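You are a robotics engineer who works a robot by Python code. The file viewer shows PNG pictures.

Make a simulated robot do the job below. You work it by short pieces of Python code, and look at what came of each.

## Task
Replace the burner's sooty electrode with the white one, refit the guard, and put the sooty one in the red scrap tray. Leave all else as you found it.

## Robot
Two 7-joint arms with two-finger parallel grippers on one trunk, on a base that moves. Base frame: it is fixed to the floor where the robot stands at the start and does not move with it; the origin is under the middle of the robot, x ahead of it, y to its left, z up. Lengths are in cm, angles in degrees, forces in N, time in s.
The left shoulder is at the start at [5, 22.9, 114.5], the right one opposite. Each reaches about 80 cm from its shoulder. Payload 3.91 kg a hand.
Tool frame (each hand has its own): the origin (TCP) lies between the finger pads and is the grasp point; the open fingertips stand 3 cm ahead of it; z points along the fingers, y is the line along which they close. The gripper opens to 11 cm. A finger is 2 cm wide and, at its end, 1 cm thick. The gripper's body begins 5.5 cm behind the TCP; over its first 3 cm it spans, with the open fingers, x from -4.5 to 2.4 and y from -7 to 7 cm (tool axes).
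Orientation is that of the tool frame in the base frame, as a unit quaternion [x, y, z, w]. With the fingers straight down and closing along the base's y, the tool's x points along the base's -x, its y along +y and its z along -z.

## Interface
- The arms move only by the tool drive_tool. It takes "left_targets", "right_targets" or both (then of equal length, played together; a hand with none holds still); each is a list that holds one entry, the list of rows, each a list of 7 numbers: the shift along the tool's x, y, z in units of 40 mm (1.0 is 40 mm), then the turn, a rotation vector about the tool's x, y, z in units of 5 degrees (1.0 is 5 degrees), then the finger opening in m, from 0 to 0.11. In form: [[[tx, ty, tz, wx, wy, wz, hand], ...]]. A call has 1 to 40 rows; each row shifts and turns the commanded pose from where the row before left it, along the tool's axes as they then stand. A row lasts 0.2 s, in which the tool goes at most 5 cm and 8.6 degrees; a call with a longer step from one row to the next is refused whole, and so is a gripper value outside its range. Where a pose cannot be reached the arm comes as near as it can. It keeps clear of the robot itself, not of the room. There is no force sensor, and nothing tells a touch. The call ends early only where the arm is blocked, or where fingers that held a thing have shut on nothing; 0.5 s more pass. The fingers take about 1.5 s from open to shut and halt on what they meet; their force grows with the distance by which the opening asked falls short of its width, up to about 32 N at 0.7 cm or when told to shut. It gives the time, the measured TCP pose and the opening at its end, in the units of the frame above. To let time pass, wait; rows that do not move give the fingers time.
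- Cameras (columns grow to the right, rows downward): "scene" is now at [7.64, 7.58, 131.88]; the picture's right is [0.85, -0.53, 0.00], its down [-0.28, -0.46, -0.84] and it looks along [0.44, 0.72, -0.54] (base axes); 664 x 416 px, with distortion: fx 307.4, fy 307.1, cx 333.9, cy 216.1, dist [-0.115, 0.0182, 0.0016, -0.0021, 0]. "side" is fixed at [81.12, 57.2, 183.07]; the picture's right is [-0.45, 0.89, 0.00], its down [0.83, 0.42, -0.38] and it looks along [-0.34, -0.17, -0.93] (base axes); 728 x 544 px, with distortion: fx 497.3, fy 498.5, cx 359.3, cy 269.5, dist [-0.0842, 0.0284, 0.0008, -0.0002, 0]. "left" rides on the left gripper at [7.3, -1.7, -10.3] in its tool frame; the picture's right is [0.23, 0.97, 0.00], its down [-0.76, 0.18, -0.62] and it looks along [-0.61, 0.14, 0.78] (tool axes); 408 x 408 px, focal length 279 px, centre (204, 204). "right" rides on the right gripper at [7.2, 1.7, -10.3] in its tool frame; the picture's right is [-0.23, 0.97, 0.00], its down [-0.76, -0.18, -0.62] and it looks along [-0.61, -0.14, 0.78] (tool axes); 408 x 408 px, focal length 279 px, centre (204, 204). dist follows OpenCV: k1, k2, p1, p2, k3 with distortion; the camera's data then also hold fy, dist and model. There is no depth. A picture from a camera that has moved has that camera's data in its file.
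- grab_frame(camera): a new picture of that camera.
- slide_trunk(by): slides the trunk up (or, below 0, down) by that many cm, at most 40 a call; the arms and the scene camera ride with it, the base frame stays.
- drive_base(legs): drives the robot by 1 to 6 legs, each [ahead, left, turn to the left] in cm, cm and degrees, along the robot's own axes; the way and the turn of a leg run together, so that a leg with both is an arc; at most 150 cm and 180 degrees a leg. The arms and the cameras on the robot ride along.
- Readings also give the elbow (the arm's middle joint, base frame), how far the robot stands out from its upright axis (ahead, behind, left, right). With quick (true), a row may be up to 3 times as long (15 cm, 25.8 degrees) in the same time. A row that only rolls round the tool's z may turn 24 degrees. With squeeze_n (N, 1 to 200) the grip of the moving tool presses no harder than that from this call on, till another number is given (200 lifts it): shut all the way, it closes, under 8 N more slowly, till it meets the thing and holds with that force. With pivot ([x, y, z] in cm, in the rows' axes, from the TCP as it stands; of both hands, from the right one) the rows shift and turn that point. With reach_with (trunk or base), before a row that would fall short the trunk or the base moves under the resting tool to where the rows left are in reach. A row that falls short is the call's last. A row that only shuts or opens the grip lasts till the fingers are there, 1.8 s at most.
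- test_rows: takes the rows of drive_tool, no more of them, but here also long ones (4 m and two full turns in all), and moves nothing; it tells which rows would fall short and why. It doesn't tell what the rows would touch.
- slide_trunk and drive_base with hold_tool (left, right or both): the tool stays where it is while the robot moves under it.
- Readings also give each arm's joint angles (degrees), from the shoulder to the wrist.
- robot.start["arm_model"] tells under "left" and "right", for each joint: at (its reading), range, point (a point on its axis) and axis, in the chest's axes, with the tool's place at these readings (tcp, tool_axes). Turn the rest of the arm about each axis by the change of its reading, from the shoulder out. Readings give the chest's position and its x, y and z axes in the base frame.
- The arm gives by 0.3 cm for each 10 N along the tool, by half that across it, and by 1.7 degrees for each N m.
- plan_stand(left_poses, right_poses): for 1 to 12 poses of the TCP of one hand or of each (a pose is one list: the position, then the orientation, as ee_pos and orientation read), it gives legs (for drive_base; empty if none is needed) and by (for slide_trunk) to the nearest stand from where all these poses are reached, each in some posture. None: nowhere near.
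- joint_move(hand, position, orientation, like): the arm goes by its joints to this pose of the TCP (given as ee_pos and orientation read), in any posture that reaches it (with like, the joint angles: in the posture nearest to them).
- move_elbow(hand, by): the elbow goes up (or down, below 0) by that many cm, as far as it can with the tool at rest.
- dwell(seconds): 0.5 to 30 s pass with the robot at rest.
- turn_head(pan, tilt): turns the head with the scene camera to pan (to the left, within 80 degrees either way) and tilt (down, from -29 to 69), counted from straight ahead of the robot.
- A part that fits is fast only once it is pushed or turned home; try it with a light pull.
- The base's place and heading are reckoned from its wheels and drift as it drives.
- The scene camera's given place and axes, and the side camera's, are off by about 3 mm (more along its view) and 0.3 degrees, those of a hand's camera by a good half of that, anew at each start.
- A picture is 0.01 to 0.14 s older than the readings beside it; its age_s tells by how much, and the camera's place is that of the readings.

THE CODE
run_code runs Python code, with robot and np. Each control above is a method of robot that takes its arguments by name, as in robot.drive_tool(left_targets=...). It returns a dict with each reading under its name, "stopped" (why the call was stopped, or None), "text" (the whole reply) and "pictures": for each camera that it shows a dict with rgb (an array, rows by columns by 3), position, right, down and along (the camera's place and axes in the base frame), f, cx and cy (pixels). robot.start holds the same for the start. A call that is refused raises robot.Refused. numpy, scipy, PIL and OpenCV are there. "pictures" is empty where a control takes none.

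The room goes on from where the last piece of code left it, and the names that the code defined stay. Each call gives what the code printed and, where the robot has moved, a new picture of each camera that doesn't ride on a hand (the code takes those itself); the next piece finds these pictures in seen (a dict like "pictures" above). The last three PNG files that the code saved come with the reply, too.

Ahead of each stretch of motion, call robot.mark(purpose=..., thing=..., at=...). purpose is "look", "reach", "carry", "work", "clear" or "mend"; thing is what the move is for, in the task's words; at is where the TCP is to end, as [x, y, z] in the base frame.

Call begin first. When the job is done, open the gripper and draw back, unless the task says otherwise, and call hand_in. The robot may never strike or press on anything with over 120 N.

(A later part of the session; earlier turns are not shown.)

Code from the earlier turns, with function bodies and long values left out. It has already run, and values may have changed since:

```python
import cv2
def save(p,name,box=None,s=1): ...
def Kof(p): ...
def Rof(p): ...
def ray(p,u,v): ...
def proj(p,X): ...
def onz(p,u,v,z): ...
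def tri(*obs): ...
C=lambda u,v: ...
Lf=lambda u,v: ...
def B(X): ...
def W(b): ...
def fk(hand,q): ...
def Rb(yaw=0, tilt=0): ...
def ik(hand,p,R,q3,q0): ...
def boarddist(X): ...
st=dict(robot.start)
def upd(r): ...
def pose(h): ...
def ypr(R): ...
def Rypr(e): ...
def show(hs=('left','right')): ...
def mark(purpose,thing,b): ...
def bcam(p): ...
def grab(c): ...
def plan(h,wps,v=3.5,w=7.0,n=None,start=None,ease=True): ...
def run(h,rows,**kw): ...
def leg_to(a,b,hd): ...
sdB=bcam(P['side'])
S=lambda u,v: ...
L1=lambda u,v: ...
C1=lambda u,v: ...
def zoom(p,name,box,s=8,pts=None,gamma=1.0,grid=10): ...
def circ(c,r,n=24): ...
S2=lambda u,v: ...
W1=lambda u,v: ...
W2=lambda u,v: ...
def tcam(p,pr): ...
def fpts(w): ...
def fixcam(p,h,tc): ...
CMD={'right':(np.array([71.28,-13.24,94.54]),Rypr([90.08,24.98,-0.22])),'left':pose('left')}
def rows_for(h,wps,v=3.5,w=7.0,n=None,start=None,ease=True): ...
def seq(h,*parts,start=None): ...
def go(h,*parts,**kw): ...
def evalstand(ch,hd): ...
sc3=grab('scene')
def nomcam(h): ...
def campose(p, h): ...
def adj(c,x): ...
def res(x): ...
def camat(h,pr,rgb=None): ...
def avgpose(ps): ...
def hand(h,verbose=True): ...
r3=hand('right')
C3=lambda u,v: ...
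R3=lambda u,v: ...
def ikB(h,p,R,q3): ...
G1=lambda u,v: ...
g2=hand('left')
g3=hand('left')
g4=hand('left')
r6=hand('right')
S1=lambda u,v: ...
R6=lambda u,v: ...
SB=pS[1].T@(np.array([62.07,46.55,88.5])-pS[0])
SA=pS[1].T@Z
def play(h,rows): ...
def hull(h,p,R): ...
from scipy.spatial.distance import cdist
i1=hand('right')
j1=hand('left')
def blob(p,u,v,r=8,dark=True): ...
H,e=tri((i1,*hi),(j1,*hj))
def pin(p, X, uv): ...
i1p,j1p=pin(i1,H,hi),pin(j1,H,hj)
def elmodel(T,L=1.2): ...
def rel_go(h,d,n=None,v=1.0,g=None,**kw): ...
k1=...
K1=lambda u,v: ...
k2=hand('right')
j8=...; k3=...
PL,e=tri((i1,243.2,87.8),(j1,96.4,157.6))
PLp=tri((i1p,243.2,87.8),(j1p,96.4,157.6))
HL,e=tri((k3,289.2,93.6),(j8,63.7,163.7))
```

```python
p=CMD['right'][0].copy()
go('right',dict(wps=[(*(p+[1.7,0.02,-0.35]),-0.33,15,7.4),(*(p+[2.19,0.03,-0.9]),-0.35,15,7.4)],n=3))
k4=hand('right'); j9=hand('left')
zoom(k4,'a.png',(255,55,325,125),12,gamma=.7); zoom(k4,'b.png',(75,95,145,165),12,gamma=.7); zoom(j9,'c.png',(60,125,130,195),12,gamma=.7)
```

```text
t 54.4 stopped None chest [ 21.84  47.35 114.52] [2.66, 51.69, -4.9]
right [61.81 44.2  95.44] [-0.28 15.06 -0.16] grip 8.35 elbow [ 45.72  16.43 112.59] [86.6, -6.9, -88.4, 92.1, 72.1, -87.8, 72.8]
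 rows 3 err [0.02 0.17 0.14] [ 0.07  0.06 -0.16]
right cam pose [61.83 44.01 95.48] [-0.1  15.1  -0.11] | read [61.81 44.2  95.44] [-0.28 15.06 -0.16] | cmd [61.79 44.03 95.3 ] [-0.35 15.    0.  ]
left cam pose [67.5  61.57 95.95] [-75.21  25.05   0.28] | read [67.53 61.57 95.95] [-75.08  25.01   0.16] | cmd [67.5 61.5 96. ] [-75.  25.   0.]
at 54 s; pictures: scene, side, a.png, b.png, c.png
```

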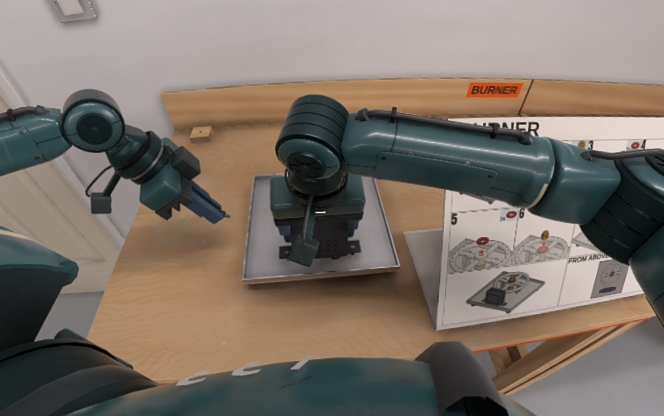

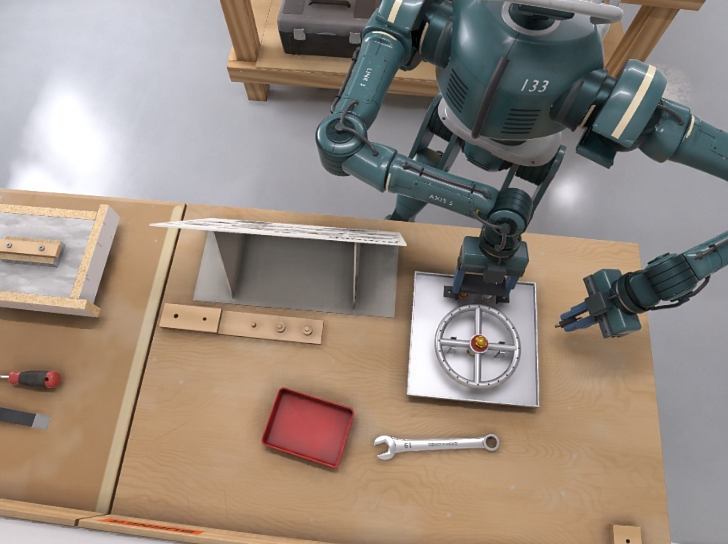

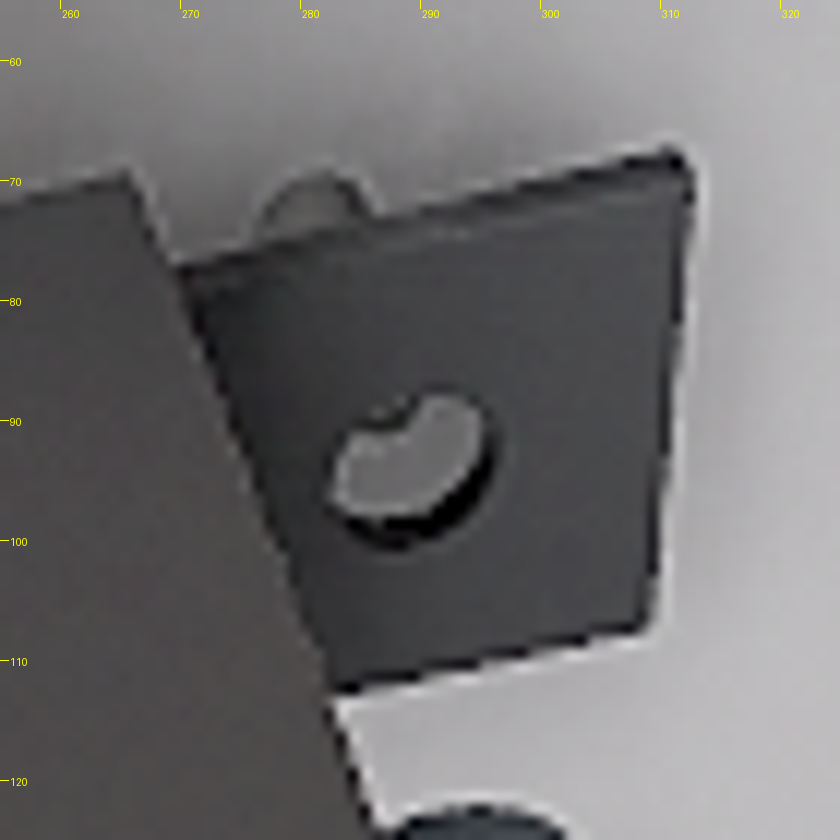

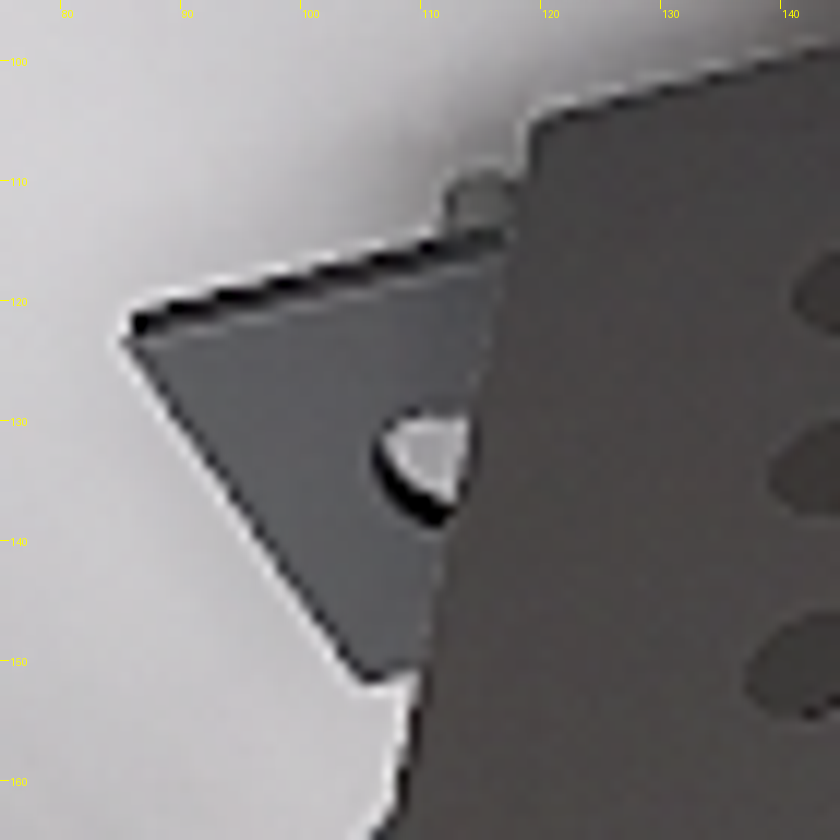

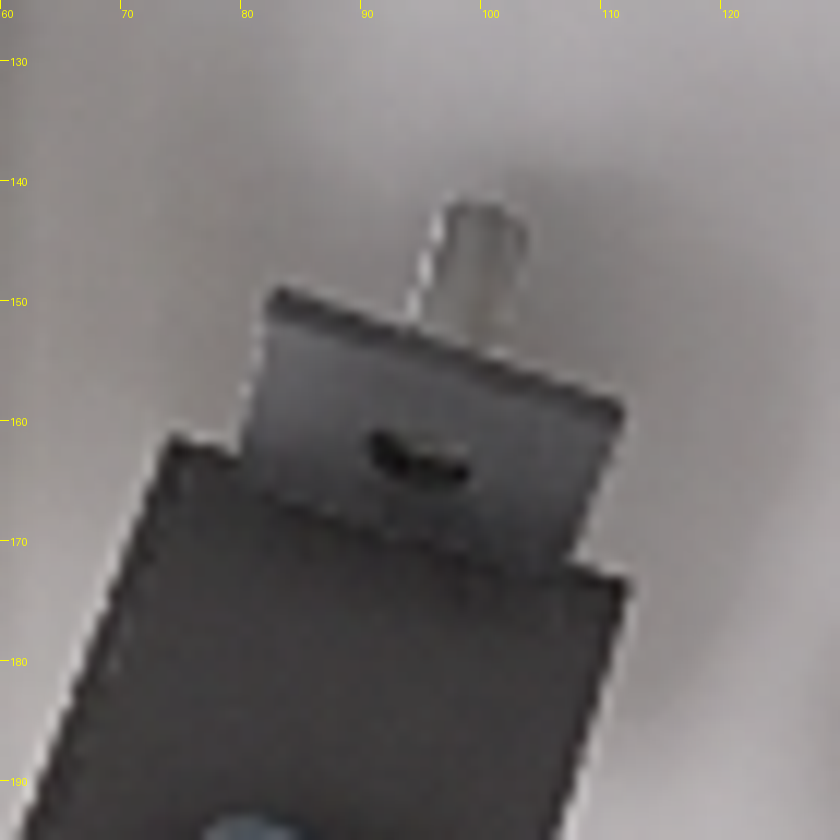

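```python
HL,e=tri((k4,289.2,93.8),(j9,95.0,162.6)); print('holeL',HL,e)
PT,e=tri((k4,286.4,87.3),(j9,96.3,158.2)); print('pinL top',PT,e,HL-PT)
HR=onz(k4,112.3,133.8,HL[2]); HLk=onz(k4,289.2,93.8,HL[2]); print(HR,HLk)
for z in (87.15,87.25,87.35): print(z,'pin bases',onz(k4,281,69.3,z)+[.3,0,0],onz(k4,116,109,z)+[.28,-.1,0])
m=np.r_[circ([HLk[0],HLk[1],87.25],.3,16),circ([HR[0],HR[1],87.25],.3,16),circ([HLk[0],HLk[1],88.83],.2,12),circ([HR[0],HR[1],88.83],.2,12),circ(HR,.37,16),circ(HLk,.37,16)]
zoom(k4,'a.png',(265,60,305,105),20,m,gamma=.7); zoom(k4,'b.png',(95,100,135,145),20,m,gamma=.7)
```

```text
holeL [62.13 49.49 89.26] [0.04 0.04]
pinL top [62.08 49.44 88.74] [0.01 0.01] [0.05 0.05 0.52]
[62.12 38.63 89.26] [62.17 49.48 89.26]
87.15 pin bases [62.14 49.49 87.15] [62.08 38.64 87.15]
87.25 pin bases [62.08 49.46 87.25] [62.03 38.68 87.25]
87.35 pin bases [62.02 49.44 87.35] [61.97 38.73 87.35]
at 54 s; pictures: a.png, b.png
```

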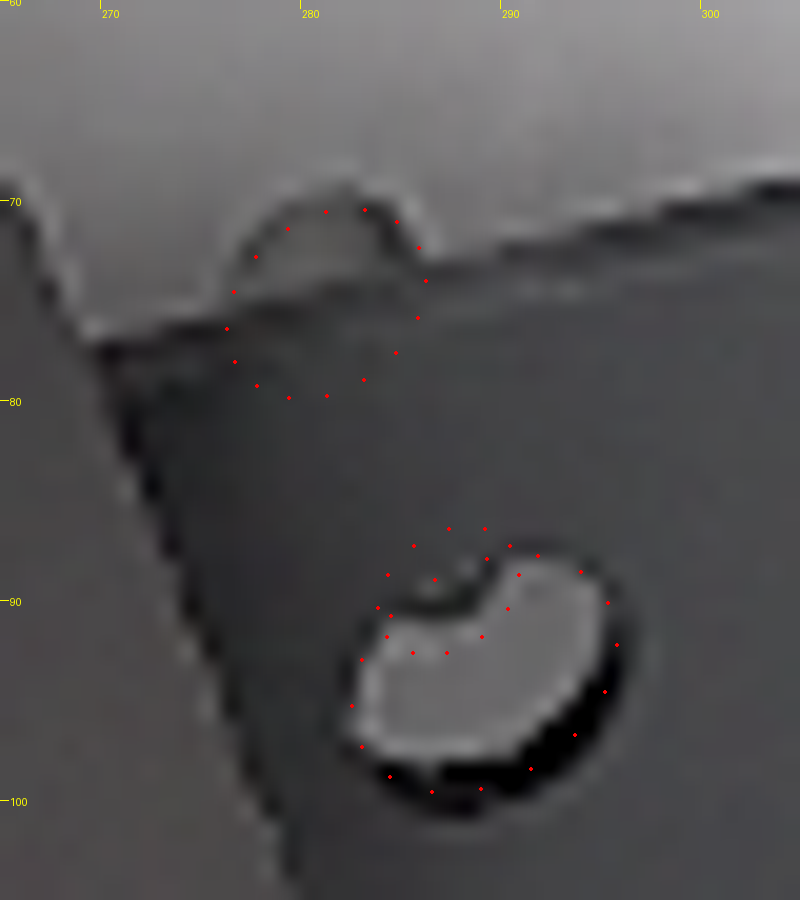

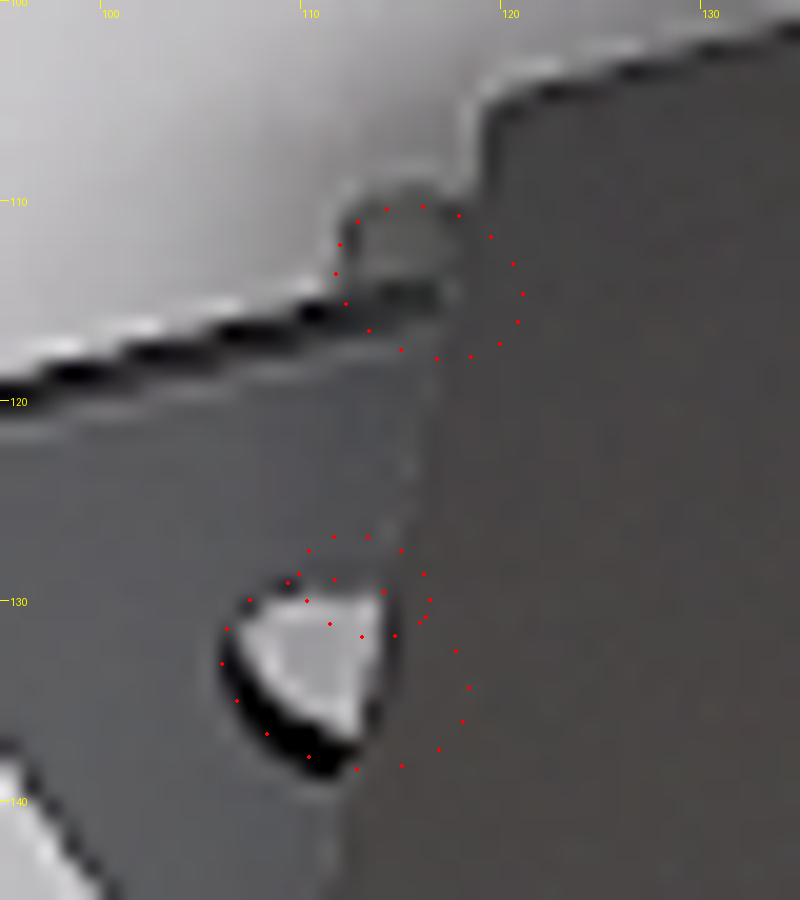

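```python
p=CMD['right'][0].copy()
mark('carry','guard',p+[-0.05,-0.02,-1.95])
go('right',dict(wps=[(*(p+[-0.05,-0.02,-0.3]),-0.35,15,7.4),(*(p+[-0.05,-0.02,-1.2]),-0.35,15,7.4)],n=3,ease=False))
k5=hand('right')
if k5['pose'][0][2]-CMD['right'][0][2]<0.4:
    mark('work','guard',p+[-0.03,-0.02,-2.0])
    go('right',dict(wps=[(*(p+[-0.05,-0.02,-1.9]),-0.35,15,7.4)],n=2,ease=False),dict(wps=[(*(p+[0.0,-0.02,-2.5]),-0.35,15,7.4)],n=3,ease=False))
k6=hand('right'); j10=hand('left')
zoom(k6,'a.png',(70,50,340,240),4,gamma=.6); zoom(j10,'c.png',(60,115,140,195),11,gamma=.7)
```

```text
t 55.2 stopped None chest [ 21.85  47.34 114.52] [2.66, 51.69, -4.9]
right [61.81 44.24 94.16] [-0.28 15.06 -0.16] grip 8.35 elbow [ 45.93  16.17 112.19] [85.4, -6.9, -89.6, 92.1, 71.0, -86.9, 73.0]
 rows 3 err [0.07 0.23 0.06] [ 0.07  0.06 -0.16]
right cam pose [61.78 43.95 94.08] [ 0.01 15.06 -0.23] | read [61.81 44.24 94.16] [-0.28 15.06 -0.16] | cmd [61.74 44.01 94.1 ] [-0.35 15.    0.  ]
t 56.4 stopped None chest [ 21.64  47.41 114.63] [2.66, 51.69, -4.9]
right [61.86 44.12 93.56] [-0.28 15.06 -0.16] grip 8.35 elbow [ 45.7   15.94 111.69] [84.6, -6.9, -90.1, 91.8, 70.3, -86.4, 72.9]
 rows 5 err [0.07 0.11 0.76] [ 0.07  0.06 -0.16]
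right cam pose [61.94 44.14 93.58] [-0.08 15.14 -0.17] | read [61.86 44.12 93.56] [-0.28 15.06 -0.16] | cmd [61.79 44.01 92.8 ] [-0.35 15.    0.  ]
left cam pose [67.42 61.7  96.01] [-75.2   24.98   0.34] | read [67.43 61.61 96.01] [-75.11  25.06   0.33] | cmd [67.5 61.5 96. ] [-75.  25.   0.]
at 56 s; pictures: scene, side, a.png, c.png
```

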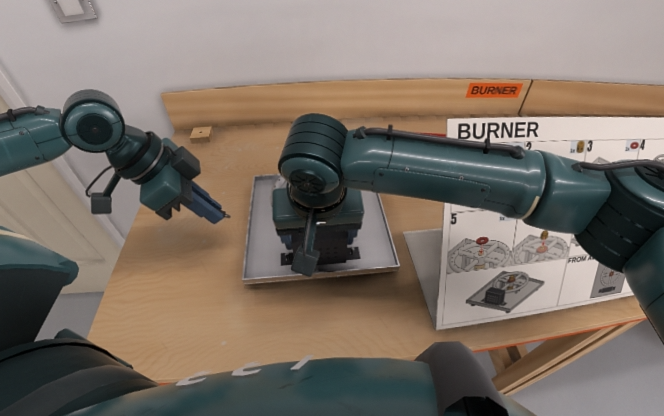

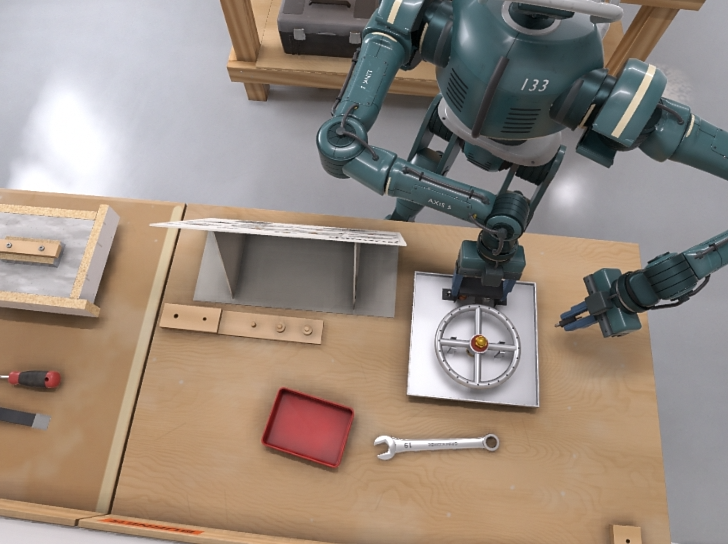

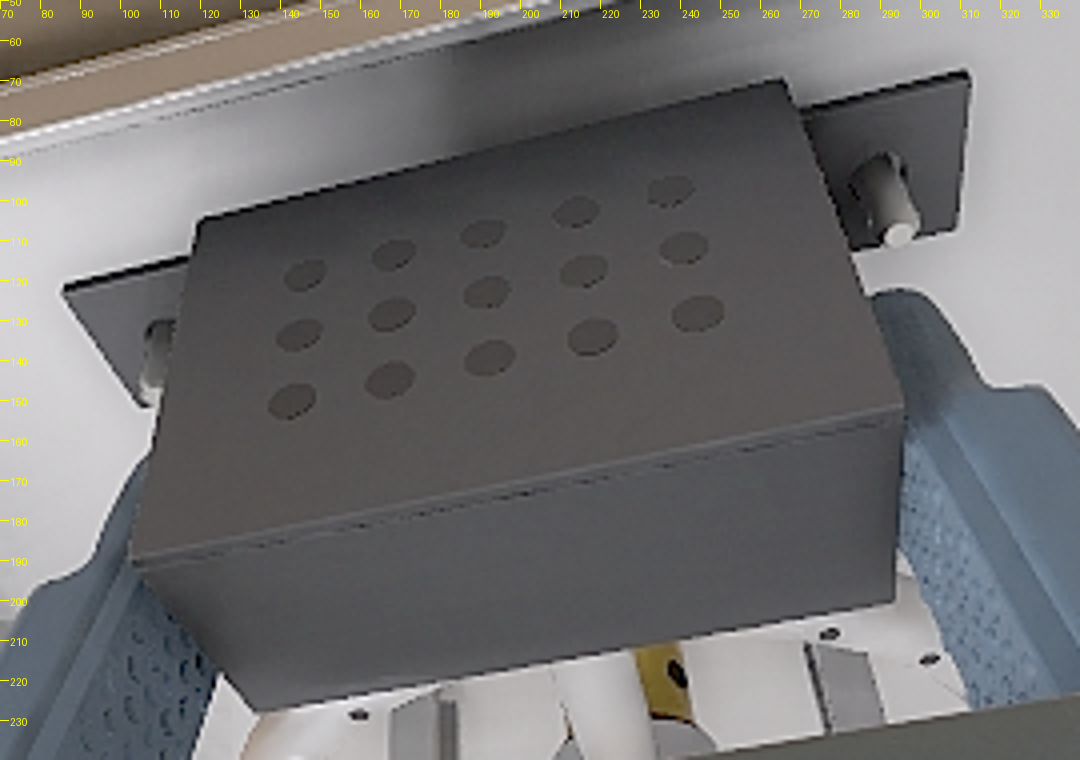

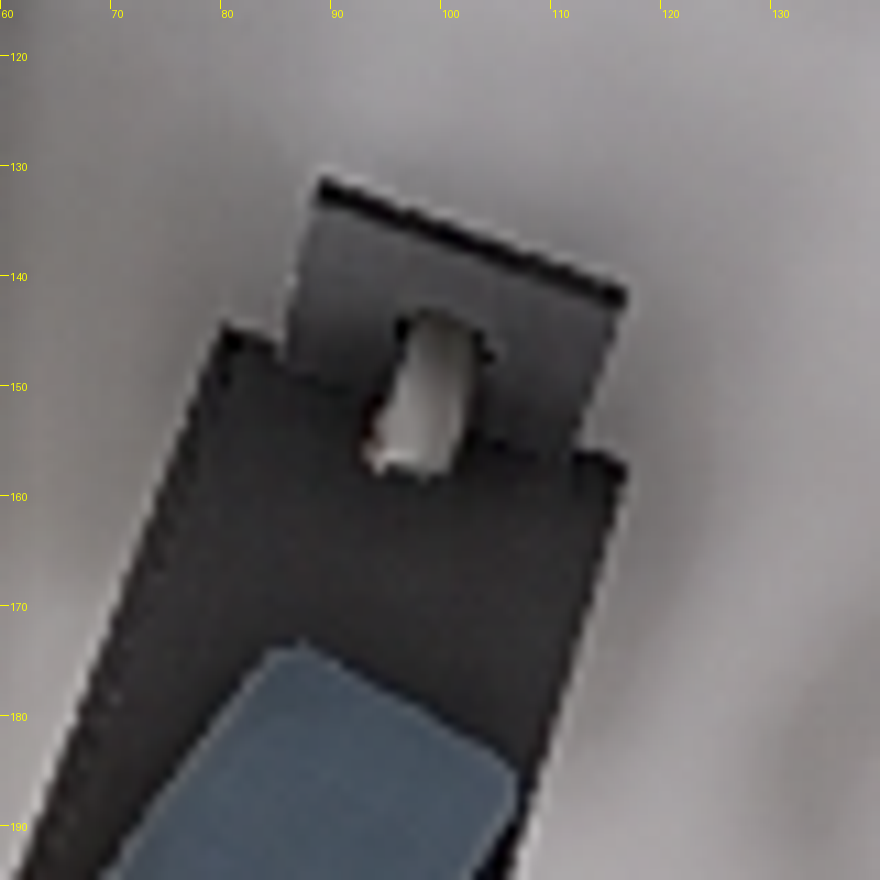

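```python
mark('work','guard',[61.76,44.01,93.8])
go('right',dict(wps=[(61.76,44.01,93.35,-0.35,15,7.4)],n=1))
k7=hand('right'); j11=hand('left',False)
go('right',7.4,dict(wps=[(61.76,44.01,93.8,-0.35,15,7.4)],n=3,ease=False),squeeze_n=2)
k8=hand('right'); j12=hand('left',False)
zoom(k8,'a.png',(70,50,340,240),4,gamma=.6); zoom(j11,'b.png',(60,115,140,195),9,gamma=.7); zoom(j12,'c.png',(60,115,140,195),9,gamma=.7)
```

```text
t 56.9 stopped None chest [ 21.83  47.3  114.61] [2.67, 51.7, -4.9]
right [61.86 44.12 93.56] [-0.28 15.06 -0.16] grip 8.35 elbow [ 45.7   15.94 111.69] [84.7, -6.8, -90.0, 92.1, 70.3, -86.5, 73.1]
 rows 1 err [0.1  0.11 0.21] [ 0.07  0.06 -0.16]
right cam pose [61.94 44.15 93.58] [-0.08 15.14 -0.17] | read [61.86 44.12 93.56] [-0.28 15.06 -0.16] | cmd [61.76 44.01 93.35] [-0.35 15.    0.  ]
t 58.0 stopped None chest [ 21.84  47.3  114.63] [2.66, 51.69, -4.9]
right [61.7  44.2  93.87] [-0.28 15.06 -0.16] grip 8.43 elbow [ 45.8  16.1 111.8] [84.9, -6.8, -89.7, 92.2, 70.5, -86.7, 73.0]
 rows 4 err [-0.06  0.19  0.07] [ 0.07  0.06 -0.16]
right cam pose [61.78 44.   93.98] [-0.12 15.08 -0.12] | read [61.7  44.2  93.87] [-0.28 15.06 -0.16] | cmd [61.76 44.01 93.8 ] [-0.35 15.    0.  ]
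at 58 s; pictures: scene, side, a.png, b.png, c.png
```

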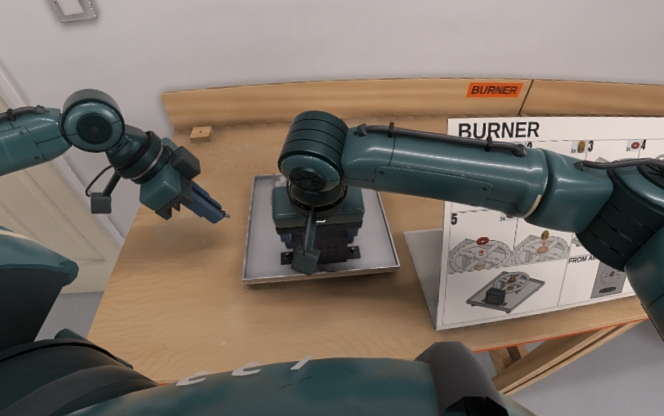

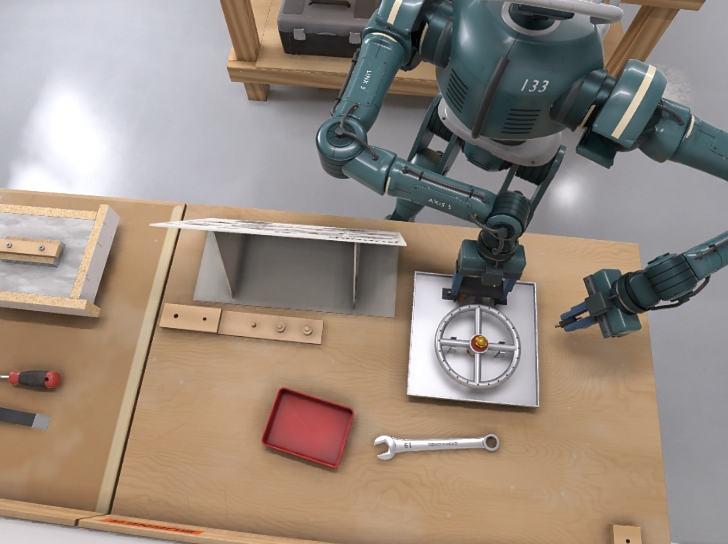

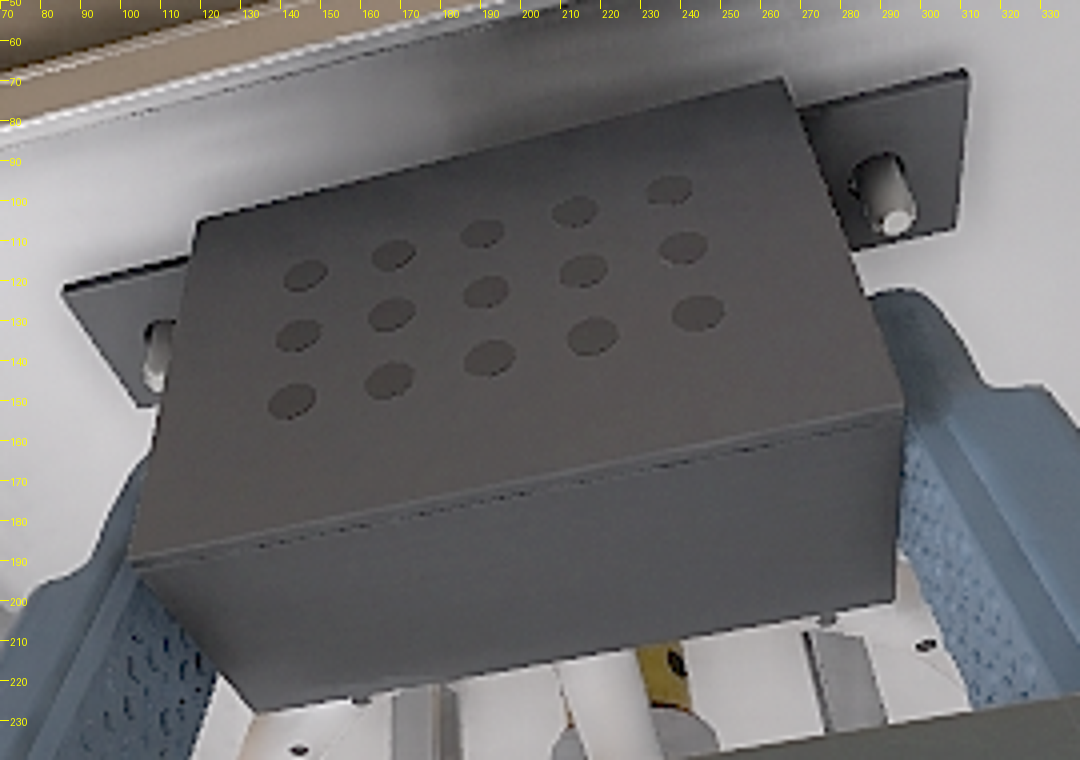

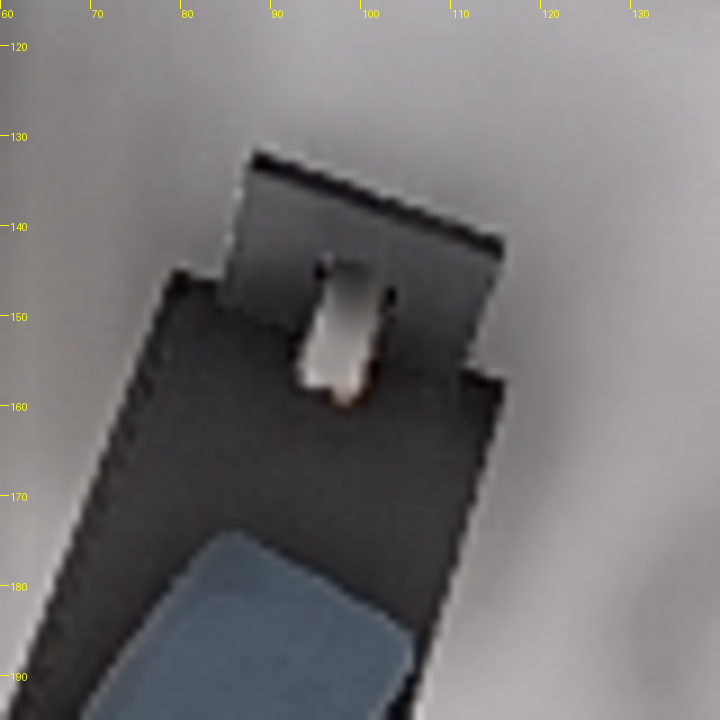

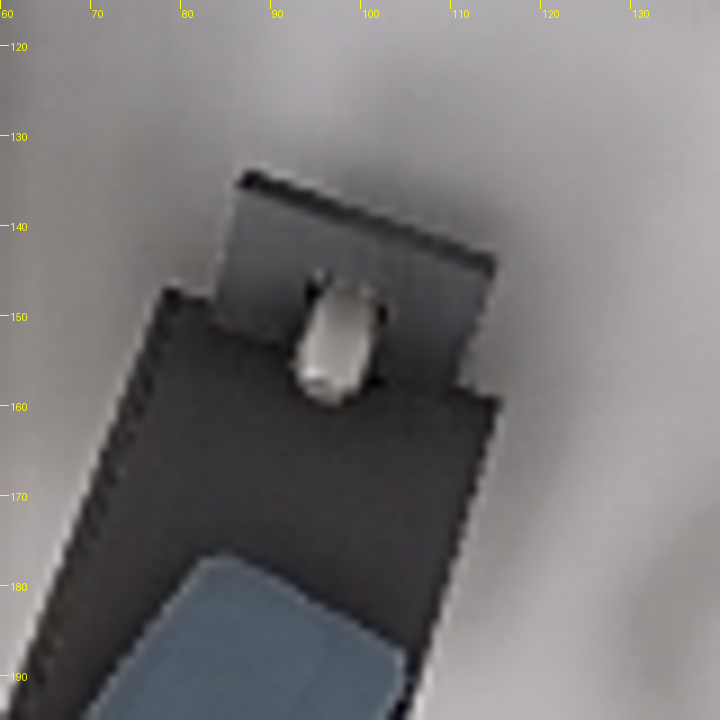

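```python
def shift(a,b,box):
    A=cv2.cvtColor(np.asarray(a['rgb']).astype(np.uint8),cv2.COLOR_RGB2GRAY).astype(np.float32); Bm=cv2.cvtColor(np.asarray(b['rgb']).astype(np.uint8),cv2.COLOR_RGB2GRAY).astype(np.float32)
    t=A[box[1]:box[3],box[0]:box[2]]; Wm=np.array([[1,0,box[0]],[0,1,box[1]]],np.float32)
    c,Wm=cv2.findTransformECC(t,Bm,Wm,cv2.MOTION_TRANSLATION,(3,200,1e-6),None,1); return np.r_[Wm[:,2]-box[:2],c]
for n,bx in dict(tabR=(95,86,112,100),guardFR=(138,86,156,98),guardFL=(268,116,286,130),tabL=(298,132,316,148),guardBL=(268,222,284,236),ringhole1=(154,215,166,227),ringhole2=(218,226,230,238),ringhole3=(243,239,255,250),pancorner=(385,108,406,140)).items():
    print(n,'on closing',shift(g2,g3,bx))
for n,bx in dict(tabR=(95,86,112,100),guardFR=(138,86,156,98),guardFL=(268,116,286,130),tabL=(298,132,316,148)).items(): print(n,'on lifting',shift(g3,g4,bx))
def height(p,base,top,z):
    X=onz(p,*base,z); o,r=ray(p,*top); t=((X-o)[:2]@r[:2])/(r[:2]@r[:2]); return (o+t*r)-X
print('pin above tab, pressed',height(k6,(289.2,93.8),(294.6,108.3),87.4),height(j11,(99,145.8),(96.3,158.2),87.4))
print('pin above tab, start',height(r3,(318.7,153.3),(321.3,160),87.2))
zoom(r3,'a.png',(300,135,340,175),20,gamma=.7); zoom(r6,'b.png',(300,135,340,175),20,gamma=.7); zoom(g2,'c.png',(95,85,145,135),16,gamma=.6)
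```

```text
tabR on closing [1.43 0.17 0.99]
guardFR on closing [1.34 0.07 0.99]
guardFL on closing [ 1.09 -0.13  0.99]
tabL on closing [ 1.19 -0.16  0.99]
guardBL on closing [ 1.44 -0.24  0.99]
ringhole1 on closing [ 0.31 -0.38  0.95]
ringhole2 on closing [ 0.07 -0.43  0.98]
ringhole3 on closing [ 0.13 -0.34  0.97]
pancorner on closing [ 0.43 -0.17  0.98]
tabR on lifting [ 0.01 -0.04  1.  ]
guardFR on lifting [-0.08 -0.16  0.9 ]
guardFL on lifting [ 0.11 -0.18  0.97]
tabL on lifting [ 0.02 -0.02  0.99]
pin above tab, pressed [ 0.01 -0.03  1.35] [ 0.11 -0.    1.31]
pin above tab, start [ 0.01 -0.03  1.15]
at 58 s; pictures: a.png, b.png, c.png
```

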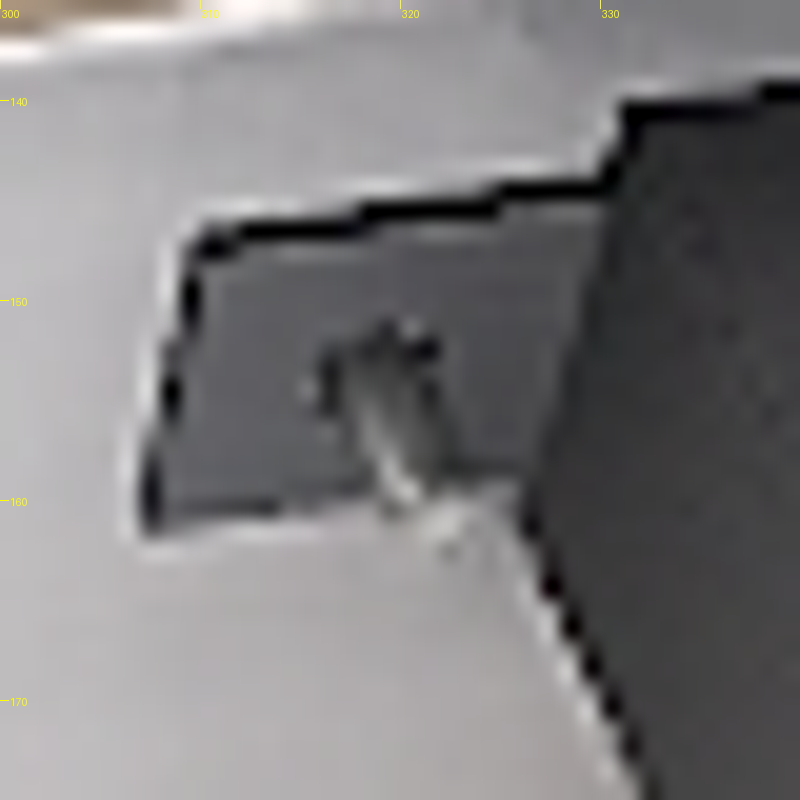

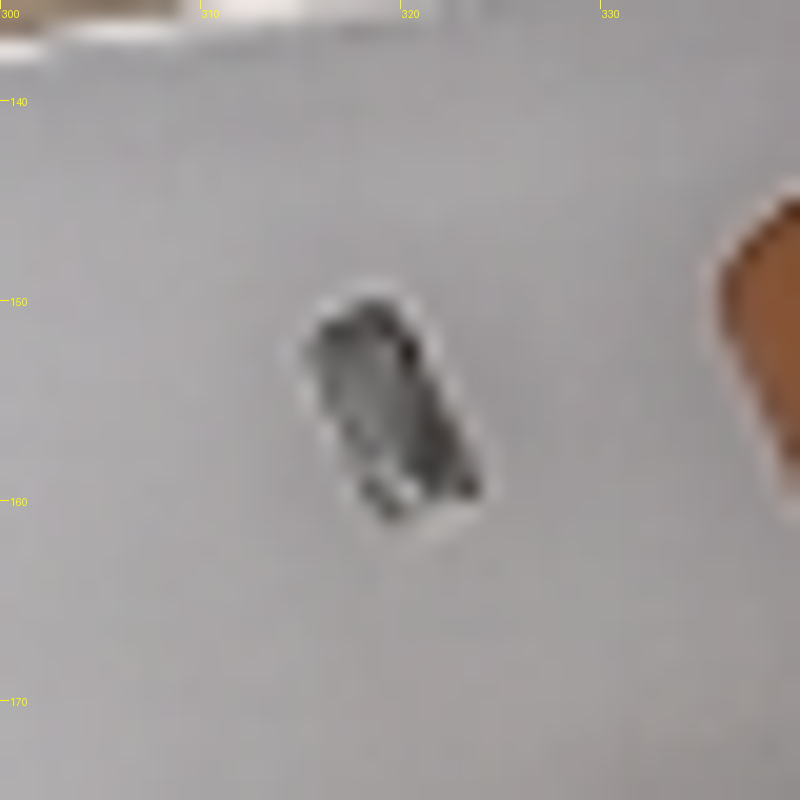

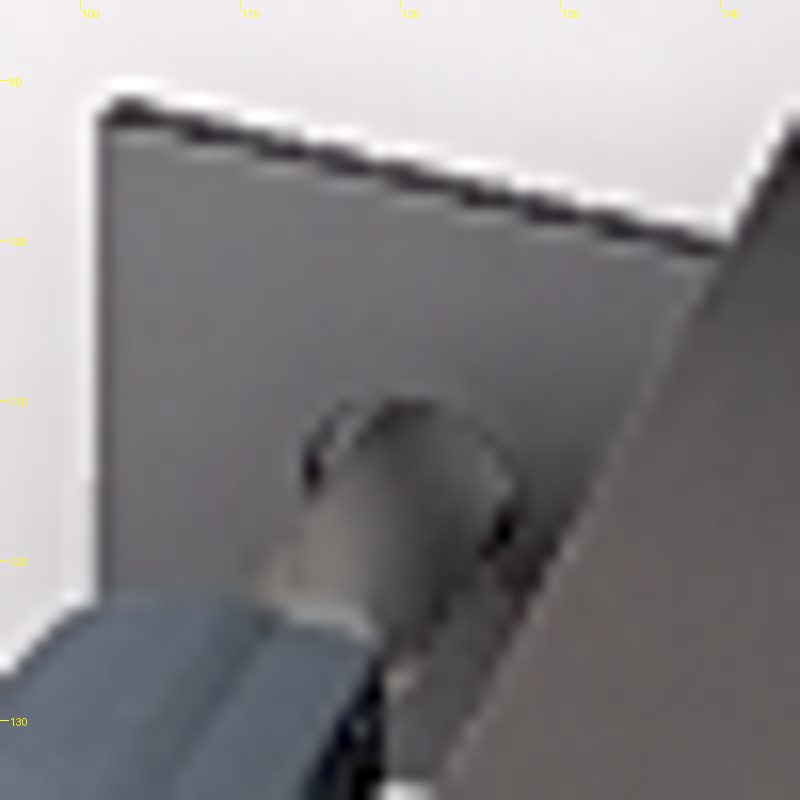

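```python
mark('work','guard',[61.76,44.01,93.4])
go('right',dict(wps=[(61.76,44.01,93.1,-0.35,15,7.4)],n=3,ease=False),squeeze_n=200)
k9=hand('right'); zoom(k9,'a.png',(70,50,340,240),4,gamma=.6)
sc4=grab('scene'); sd4=grab('side')
print('scene tabR',shift(sc3,sc4,(348,250,366,266)),'pan corner',shift(sc3,sc4,(388,258,406,278)))
print('side tab',shift(sdB,sd4,(438,285,450,303)),'pan corner',shift(sdB,sd4,(409,266,423,280)))
# tray
tr=[onz(sdB,140+u/4,280+v/4,87.5) for u,v in((565,425),(860,515),(792,755),(482,655))]; print(np.array(tr))
print(tri((sdB,140+856/4,280+520/4),(sc3,409.5,143)),tri((sdB,140+790/4,280+748/4),(sc3,406,132.5)))
zoom(sc3,'b.png',(395,120,455,175),14); zoom(sd4,'c.png',(250,375,370,480),8)
```

```text
t 58.7 stopped None chest [ 21.78  47.29 114.65] [2.66, 51.69, -4.9]
right [61.79 44.04 93.6 ] [-0.18 15.08 -0.06] grip 8.38 elbow [ 45.96  16.05 111.52] [84.5, -6.8, -89.9, 91.9, 70.1, -86.4, 72.9]
 rows 3 err [0.03 0.03 0.5 ] [ 0.17  0.08 -0.06]
right cam pose [61.79 44.   93.59] [-0.14 15.08 -0.12] | read [61.79 44.04 93.6 ] [-0.18 15.08 -0.06] | cmd [61.76 44.01 93.1 ] [-0.35 15.    0.  ]
scene tabR [-0.29 -0.33  0.99] pan corner [-0.15 -0.34  0.95]
side tab [0.08 0.18 0.98] pan corner [-0.07  0.12  0.89]
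[[82.8   6.97 87.5 ]
 [85.65 21.36 87.5 ]
 [96.5  19.3  87.5 ]
 [93.57  4.67 87.5 ]]
(array([86.49, 21.8 , 90.96]), array([0.57, 0.57])) (array([96.32, 19.45, 87.27]), array([0.3, 0.3]))
at 59 s; pictures: scene, side, a.png, b.png, c.png
```

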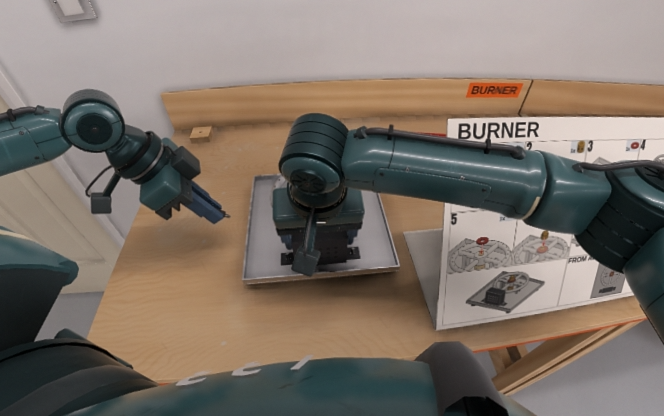

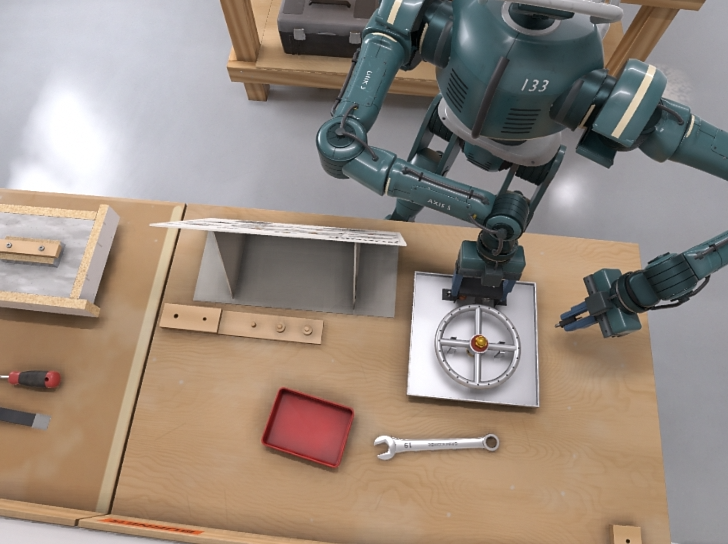

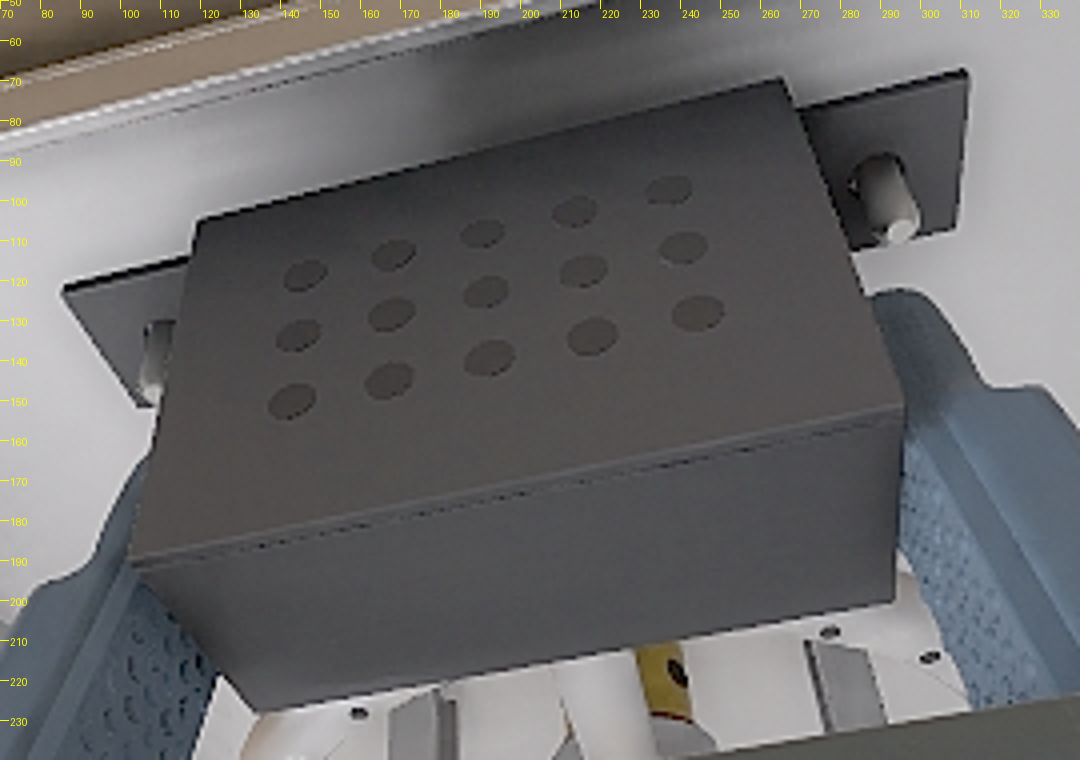

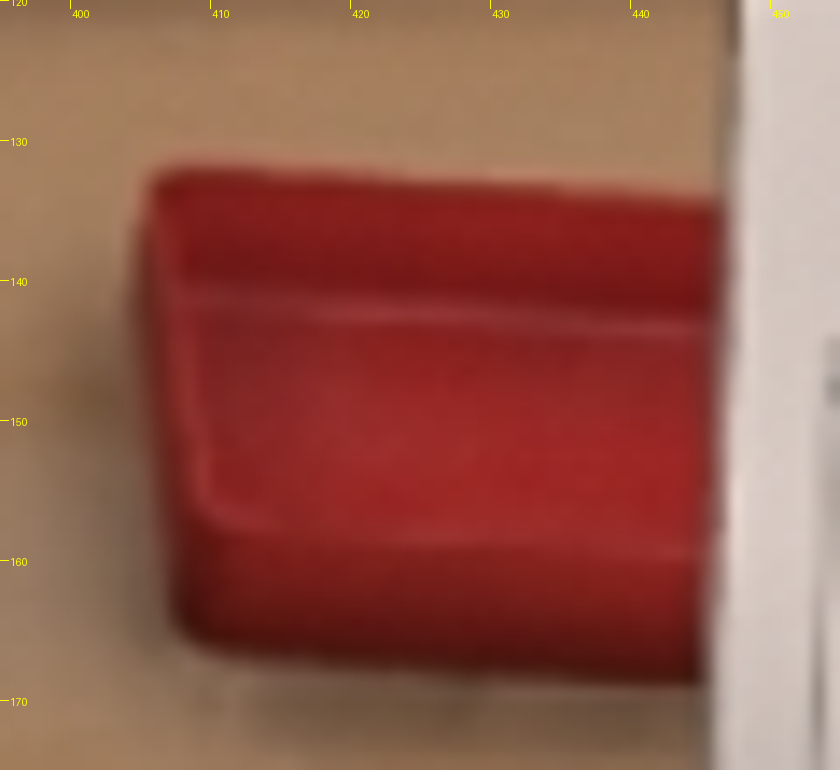

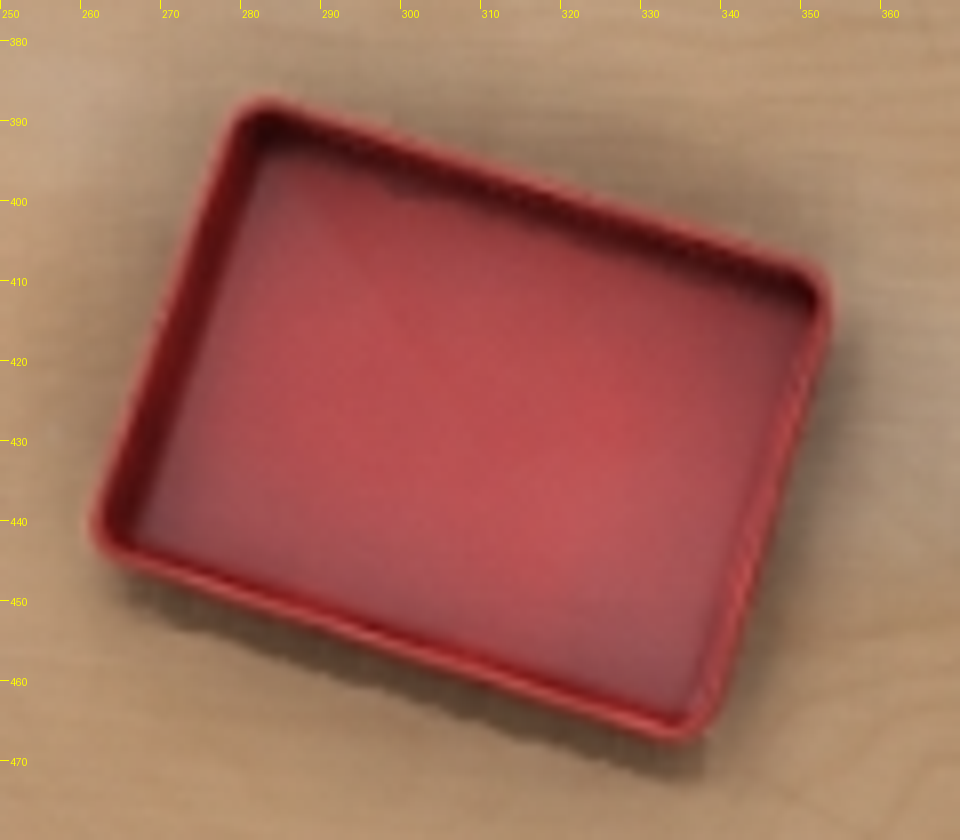

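```python
print(tri((sdB,354,409),(sc3,409.3,157.5)),onz(sc3,409,166.5,85.0))
wr=[(60.9,44,97.6,-0.3,15,10.2),(56,41.5,101.5,0,15,10.2),(48,33,104,2,15,10.2),(45.5,26,104.5,3,15,10.2)]
wl=[(69,58,100.5,-72,27,0),(77.5,41,102.5,-58,36,0),(86,22,97.5,-46,44,0),(88.6,17.9,92.6,-45,45,0)]
rr,sr=seq('right',dict(wps=wr,v=3.5),start=(*CMD['right'],10.2))
rl,sl=seq('left',dict(wps=wl,v=3.8))
D=6
rl=[[0.]*7]*D+rl; rr=rr+[[0.]*6+[.102]]*(len(rl)-len(rr)); print(len(rl))
print(robot.test_rows(left_targets=[rl],right_targets=[rr])['text'])
r2_,_=seq('left',dict(wps=[(89.3,17.2,88.35,-45,45,0)],n=3),start=sl)
print(robot.test_rows(left_targets=[rl+r2_],right_targets=[rr+[[0.]*6+[.102]]*3])['text'])
for a,b in zip(play('left',rl),play('right',rr)): print(a[0],b[0],cdist(hull('left',*a),hull('right',*b)).min().round(1),boarddist(hull('right',*b)).min().round(1),boarddist(hull('left',*a)).min().round(1),'soot tip',a[0]+a[1]@(SB-1.2*SA))
```

```text
(array([85.86, 21.56, 87.46]), array([0.41, 0.41])) [85.76 21.66 85.  ]
24
every row is in reach
every row is in reach
[67.5 61.5 96. ] [61.7  44.01 94.23] 7.0 9.2 30.3 soot tip [68.3  58.45 91.92]
[67.5 61.5 96. ] [61.3  44.01 96.4 ] 7.1 9.2 30.3 soot tip [68.3  58.45 91.92]
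[67.5 61.5 96. ] [60.13 43.77 98.76] 7.5 9.0 30.3 soot tip [68.3  58.45 91.92]
[67.5 61.5 96. ] [ 57.67  42.53 100.63] 9.5 7.7 30.3 soot tip [68.3  58.45 91.92]
[67.5 61.5 96. ] [ 55.3   41.01 101.81] 11.7 6.7 30.3 soot tip [68.3  58.45 91.92]
[67.5 61.5 96. ] [ 53.03  39.15 102.64] 14.3 6.5 30.3 soot tip [68.3  58.45 91.92]
[67.74 60.92 97.04] [ 50.82  36.92 103.31] 16.6 7.3 29.7 soot tip [68.57 57.85 92.98]
[68.3  59.59 99.16] [ 48.9   34.48 103.79] 18.3 7.5 28.3 soot tip [69.21 56.49 95.14]
[ 69.27  57.4  100.68] [ 47.47  31.94 104.12] 19.9 7.6 26.1 soot tip [70.31 54.26 96.73]
[ 70.52  54.81 101.28] [ 46.34  29.14 104.37] 21.6 8.4 23.5 soot tip [71.71 51.61 97.42]
[ 72.    51.9  101.77] [ 45.73  27.03 104.48] 22.6 9.0 20.8 soot tip [73.37 48.66 98.  ]
[ 73.59  48.8  102.13] [ 45.5  26.  104.5] 23.0 9.2 18.0 soot tip [75.16 45.53 98.47]
[ 75.22  45.63 102.37] [ 45.5  26.  104.5] 22.9 9.2 15.6 soot tip [76.98 42.34 98.81]
[ 76.77  42.51 102.49] [ 45.5  26.  104.5] 22.5 9.2 13.8 soot tip [78.72 39.22 99.03]
[ 78.19  39.51 102.46] [ 45.5  26.  104.5] 22.0 9.2 12.7 soot tip [80.31 36.22 99.1 ]
[ 79.55  36.41 102.16] [ 45.5  26.  104.5] 21.9 9.2 12.0 soot tip [81.85 33.14 98.9 ]
[ 80.89  33.25 101.59] [ 45.5  26.  104.5] 22.4 9.2 11.0 soot tip [83.36 30.01 98.43]
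[ 82.2   30.12 100.79] [ 45.5  26.  104.5] 22.2 9.2 10.7 soot tip [84.84 26.92 97.74]
[83.5  27.12 99.81] [ 45.5  26.  104.5] 22.2 9.2 11.3 soot tip [86.28 23.96 96.84]
[84.78 24.35 98.68] [ 45.5  26.  104.5] 23.0 9.2 10.2 soot tip [87.69 21.21 95.79]
[86.06 21.89 97.44] [ 45.5  26.  104.5] 23.9 9.2 10.4 soot tip [89.04 18.78 94.61]
[87.32 19.79 95.41] [ 45.5  26.  104.5] 25.3 9.2 11.8 soot tip [90.36 16.69 92.62]
[88.19 18.48 93.52] [ 45.5  26.  104.5] 26.4 9.2 13.4 soot tip [91.25 15.39 90.75]
[88.6 17.9 92.6] [ 45.5  26.  104.5] 27.0 9.2 14.2 soot tip [91.67 14.81 89.84]
at 59 s; pictures: scene, side
```

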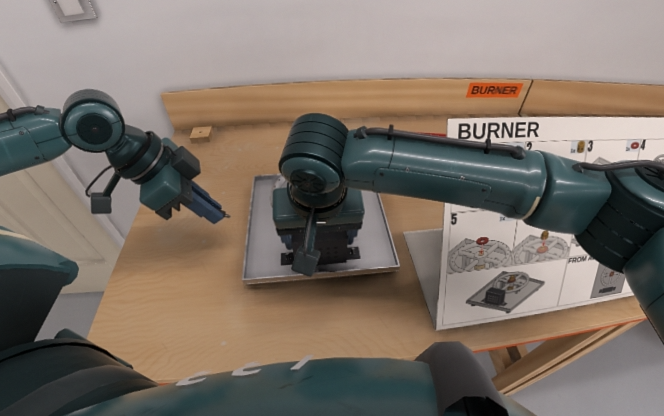

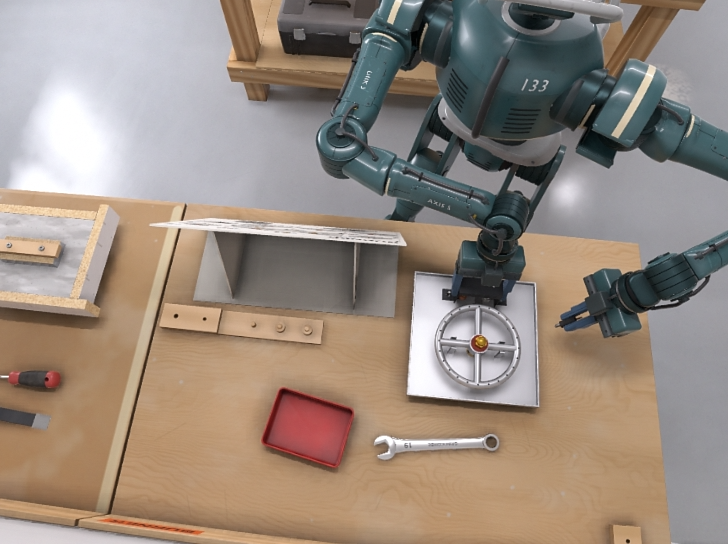

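```python
mark('clear','guard',wr[-1][:3])
go('right',10.2)
mark('carry','sooty electrode',[89.3,17.2,88.35])
r=upd(robot.drive_tool(left_targets=[rl],right_targets=[rr])); show()
if not r['stopped']: CMD['left']=sl[:2]; CMD['right']=sr[:2]
t1=hand('left'); save(t1,'a.png',None,2.5); r9=hand('right'); zoom(r9,'b.png',(250,100,408,230),6,gamma=.7)
```

```text
t 59.5 stopped None chest [ 21.82  47.29 114.63] [2.66, 51.69, -4.9]
right [61.76 44.14 93.12] [-0.18 15.08 -0.06] grip 10.2 elbow [ 45.9   15.97 111.47] [84.2, -6.8, -90.3, 92.0, 69.8, -86.1, 73.0]
 rows 1 err [-0.    0.13  0.02] [ 0.17  0.08 -0.06]
t 64.7 stopped None chest [ 21.85  47.34 114.63] [2.66, 51.69, -4.9]
left [88.66 17.84 92.6 ] [-45.27  45.14   0.18] grip 1.13 elbow [ 64.32  53.24 108.01] [76.9, 6.2, -78.7, 44.8, 55.2, -45.5, 26.9]
right [ 45.51  26.16 104.75] [ 3.24 15.06 -0.03] grip 10.2 elbow [ 31.9   -2.25 115.64] [90.4, 36.1, -69.7, 137.5, 91.0, -98.8, 70.9]
left cam pose [88.74 17.85 92.56] [-45.26  45.06   0.06] | read [88.66 17.84 92.6 ] [-45.27  45.14   0.18] | cmd [88.6 17.9 92.6] [-45.  45.   0.]
right cam pose [ 45.54  26.   104.62] [ 3.15 15.1   0.08] | read [ 45.51  26.16 104.75] [ 3.24 15.06 -0.03] | cmd [ 45.5  26.  104.5] [ 3. 15.  0.]
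at 65 s; pictures: scene, side, a.png, b.png
```

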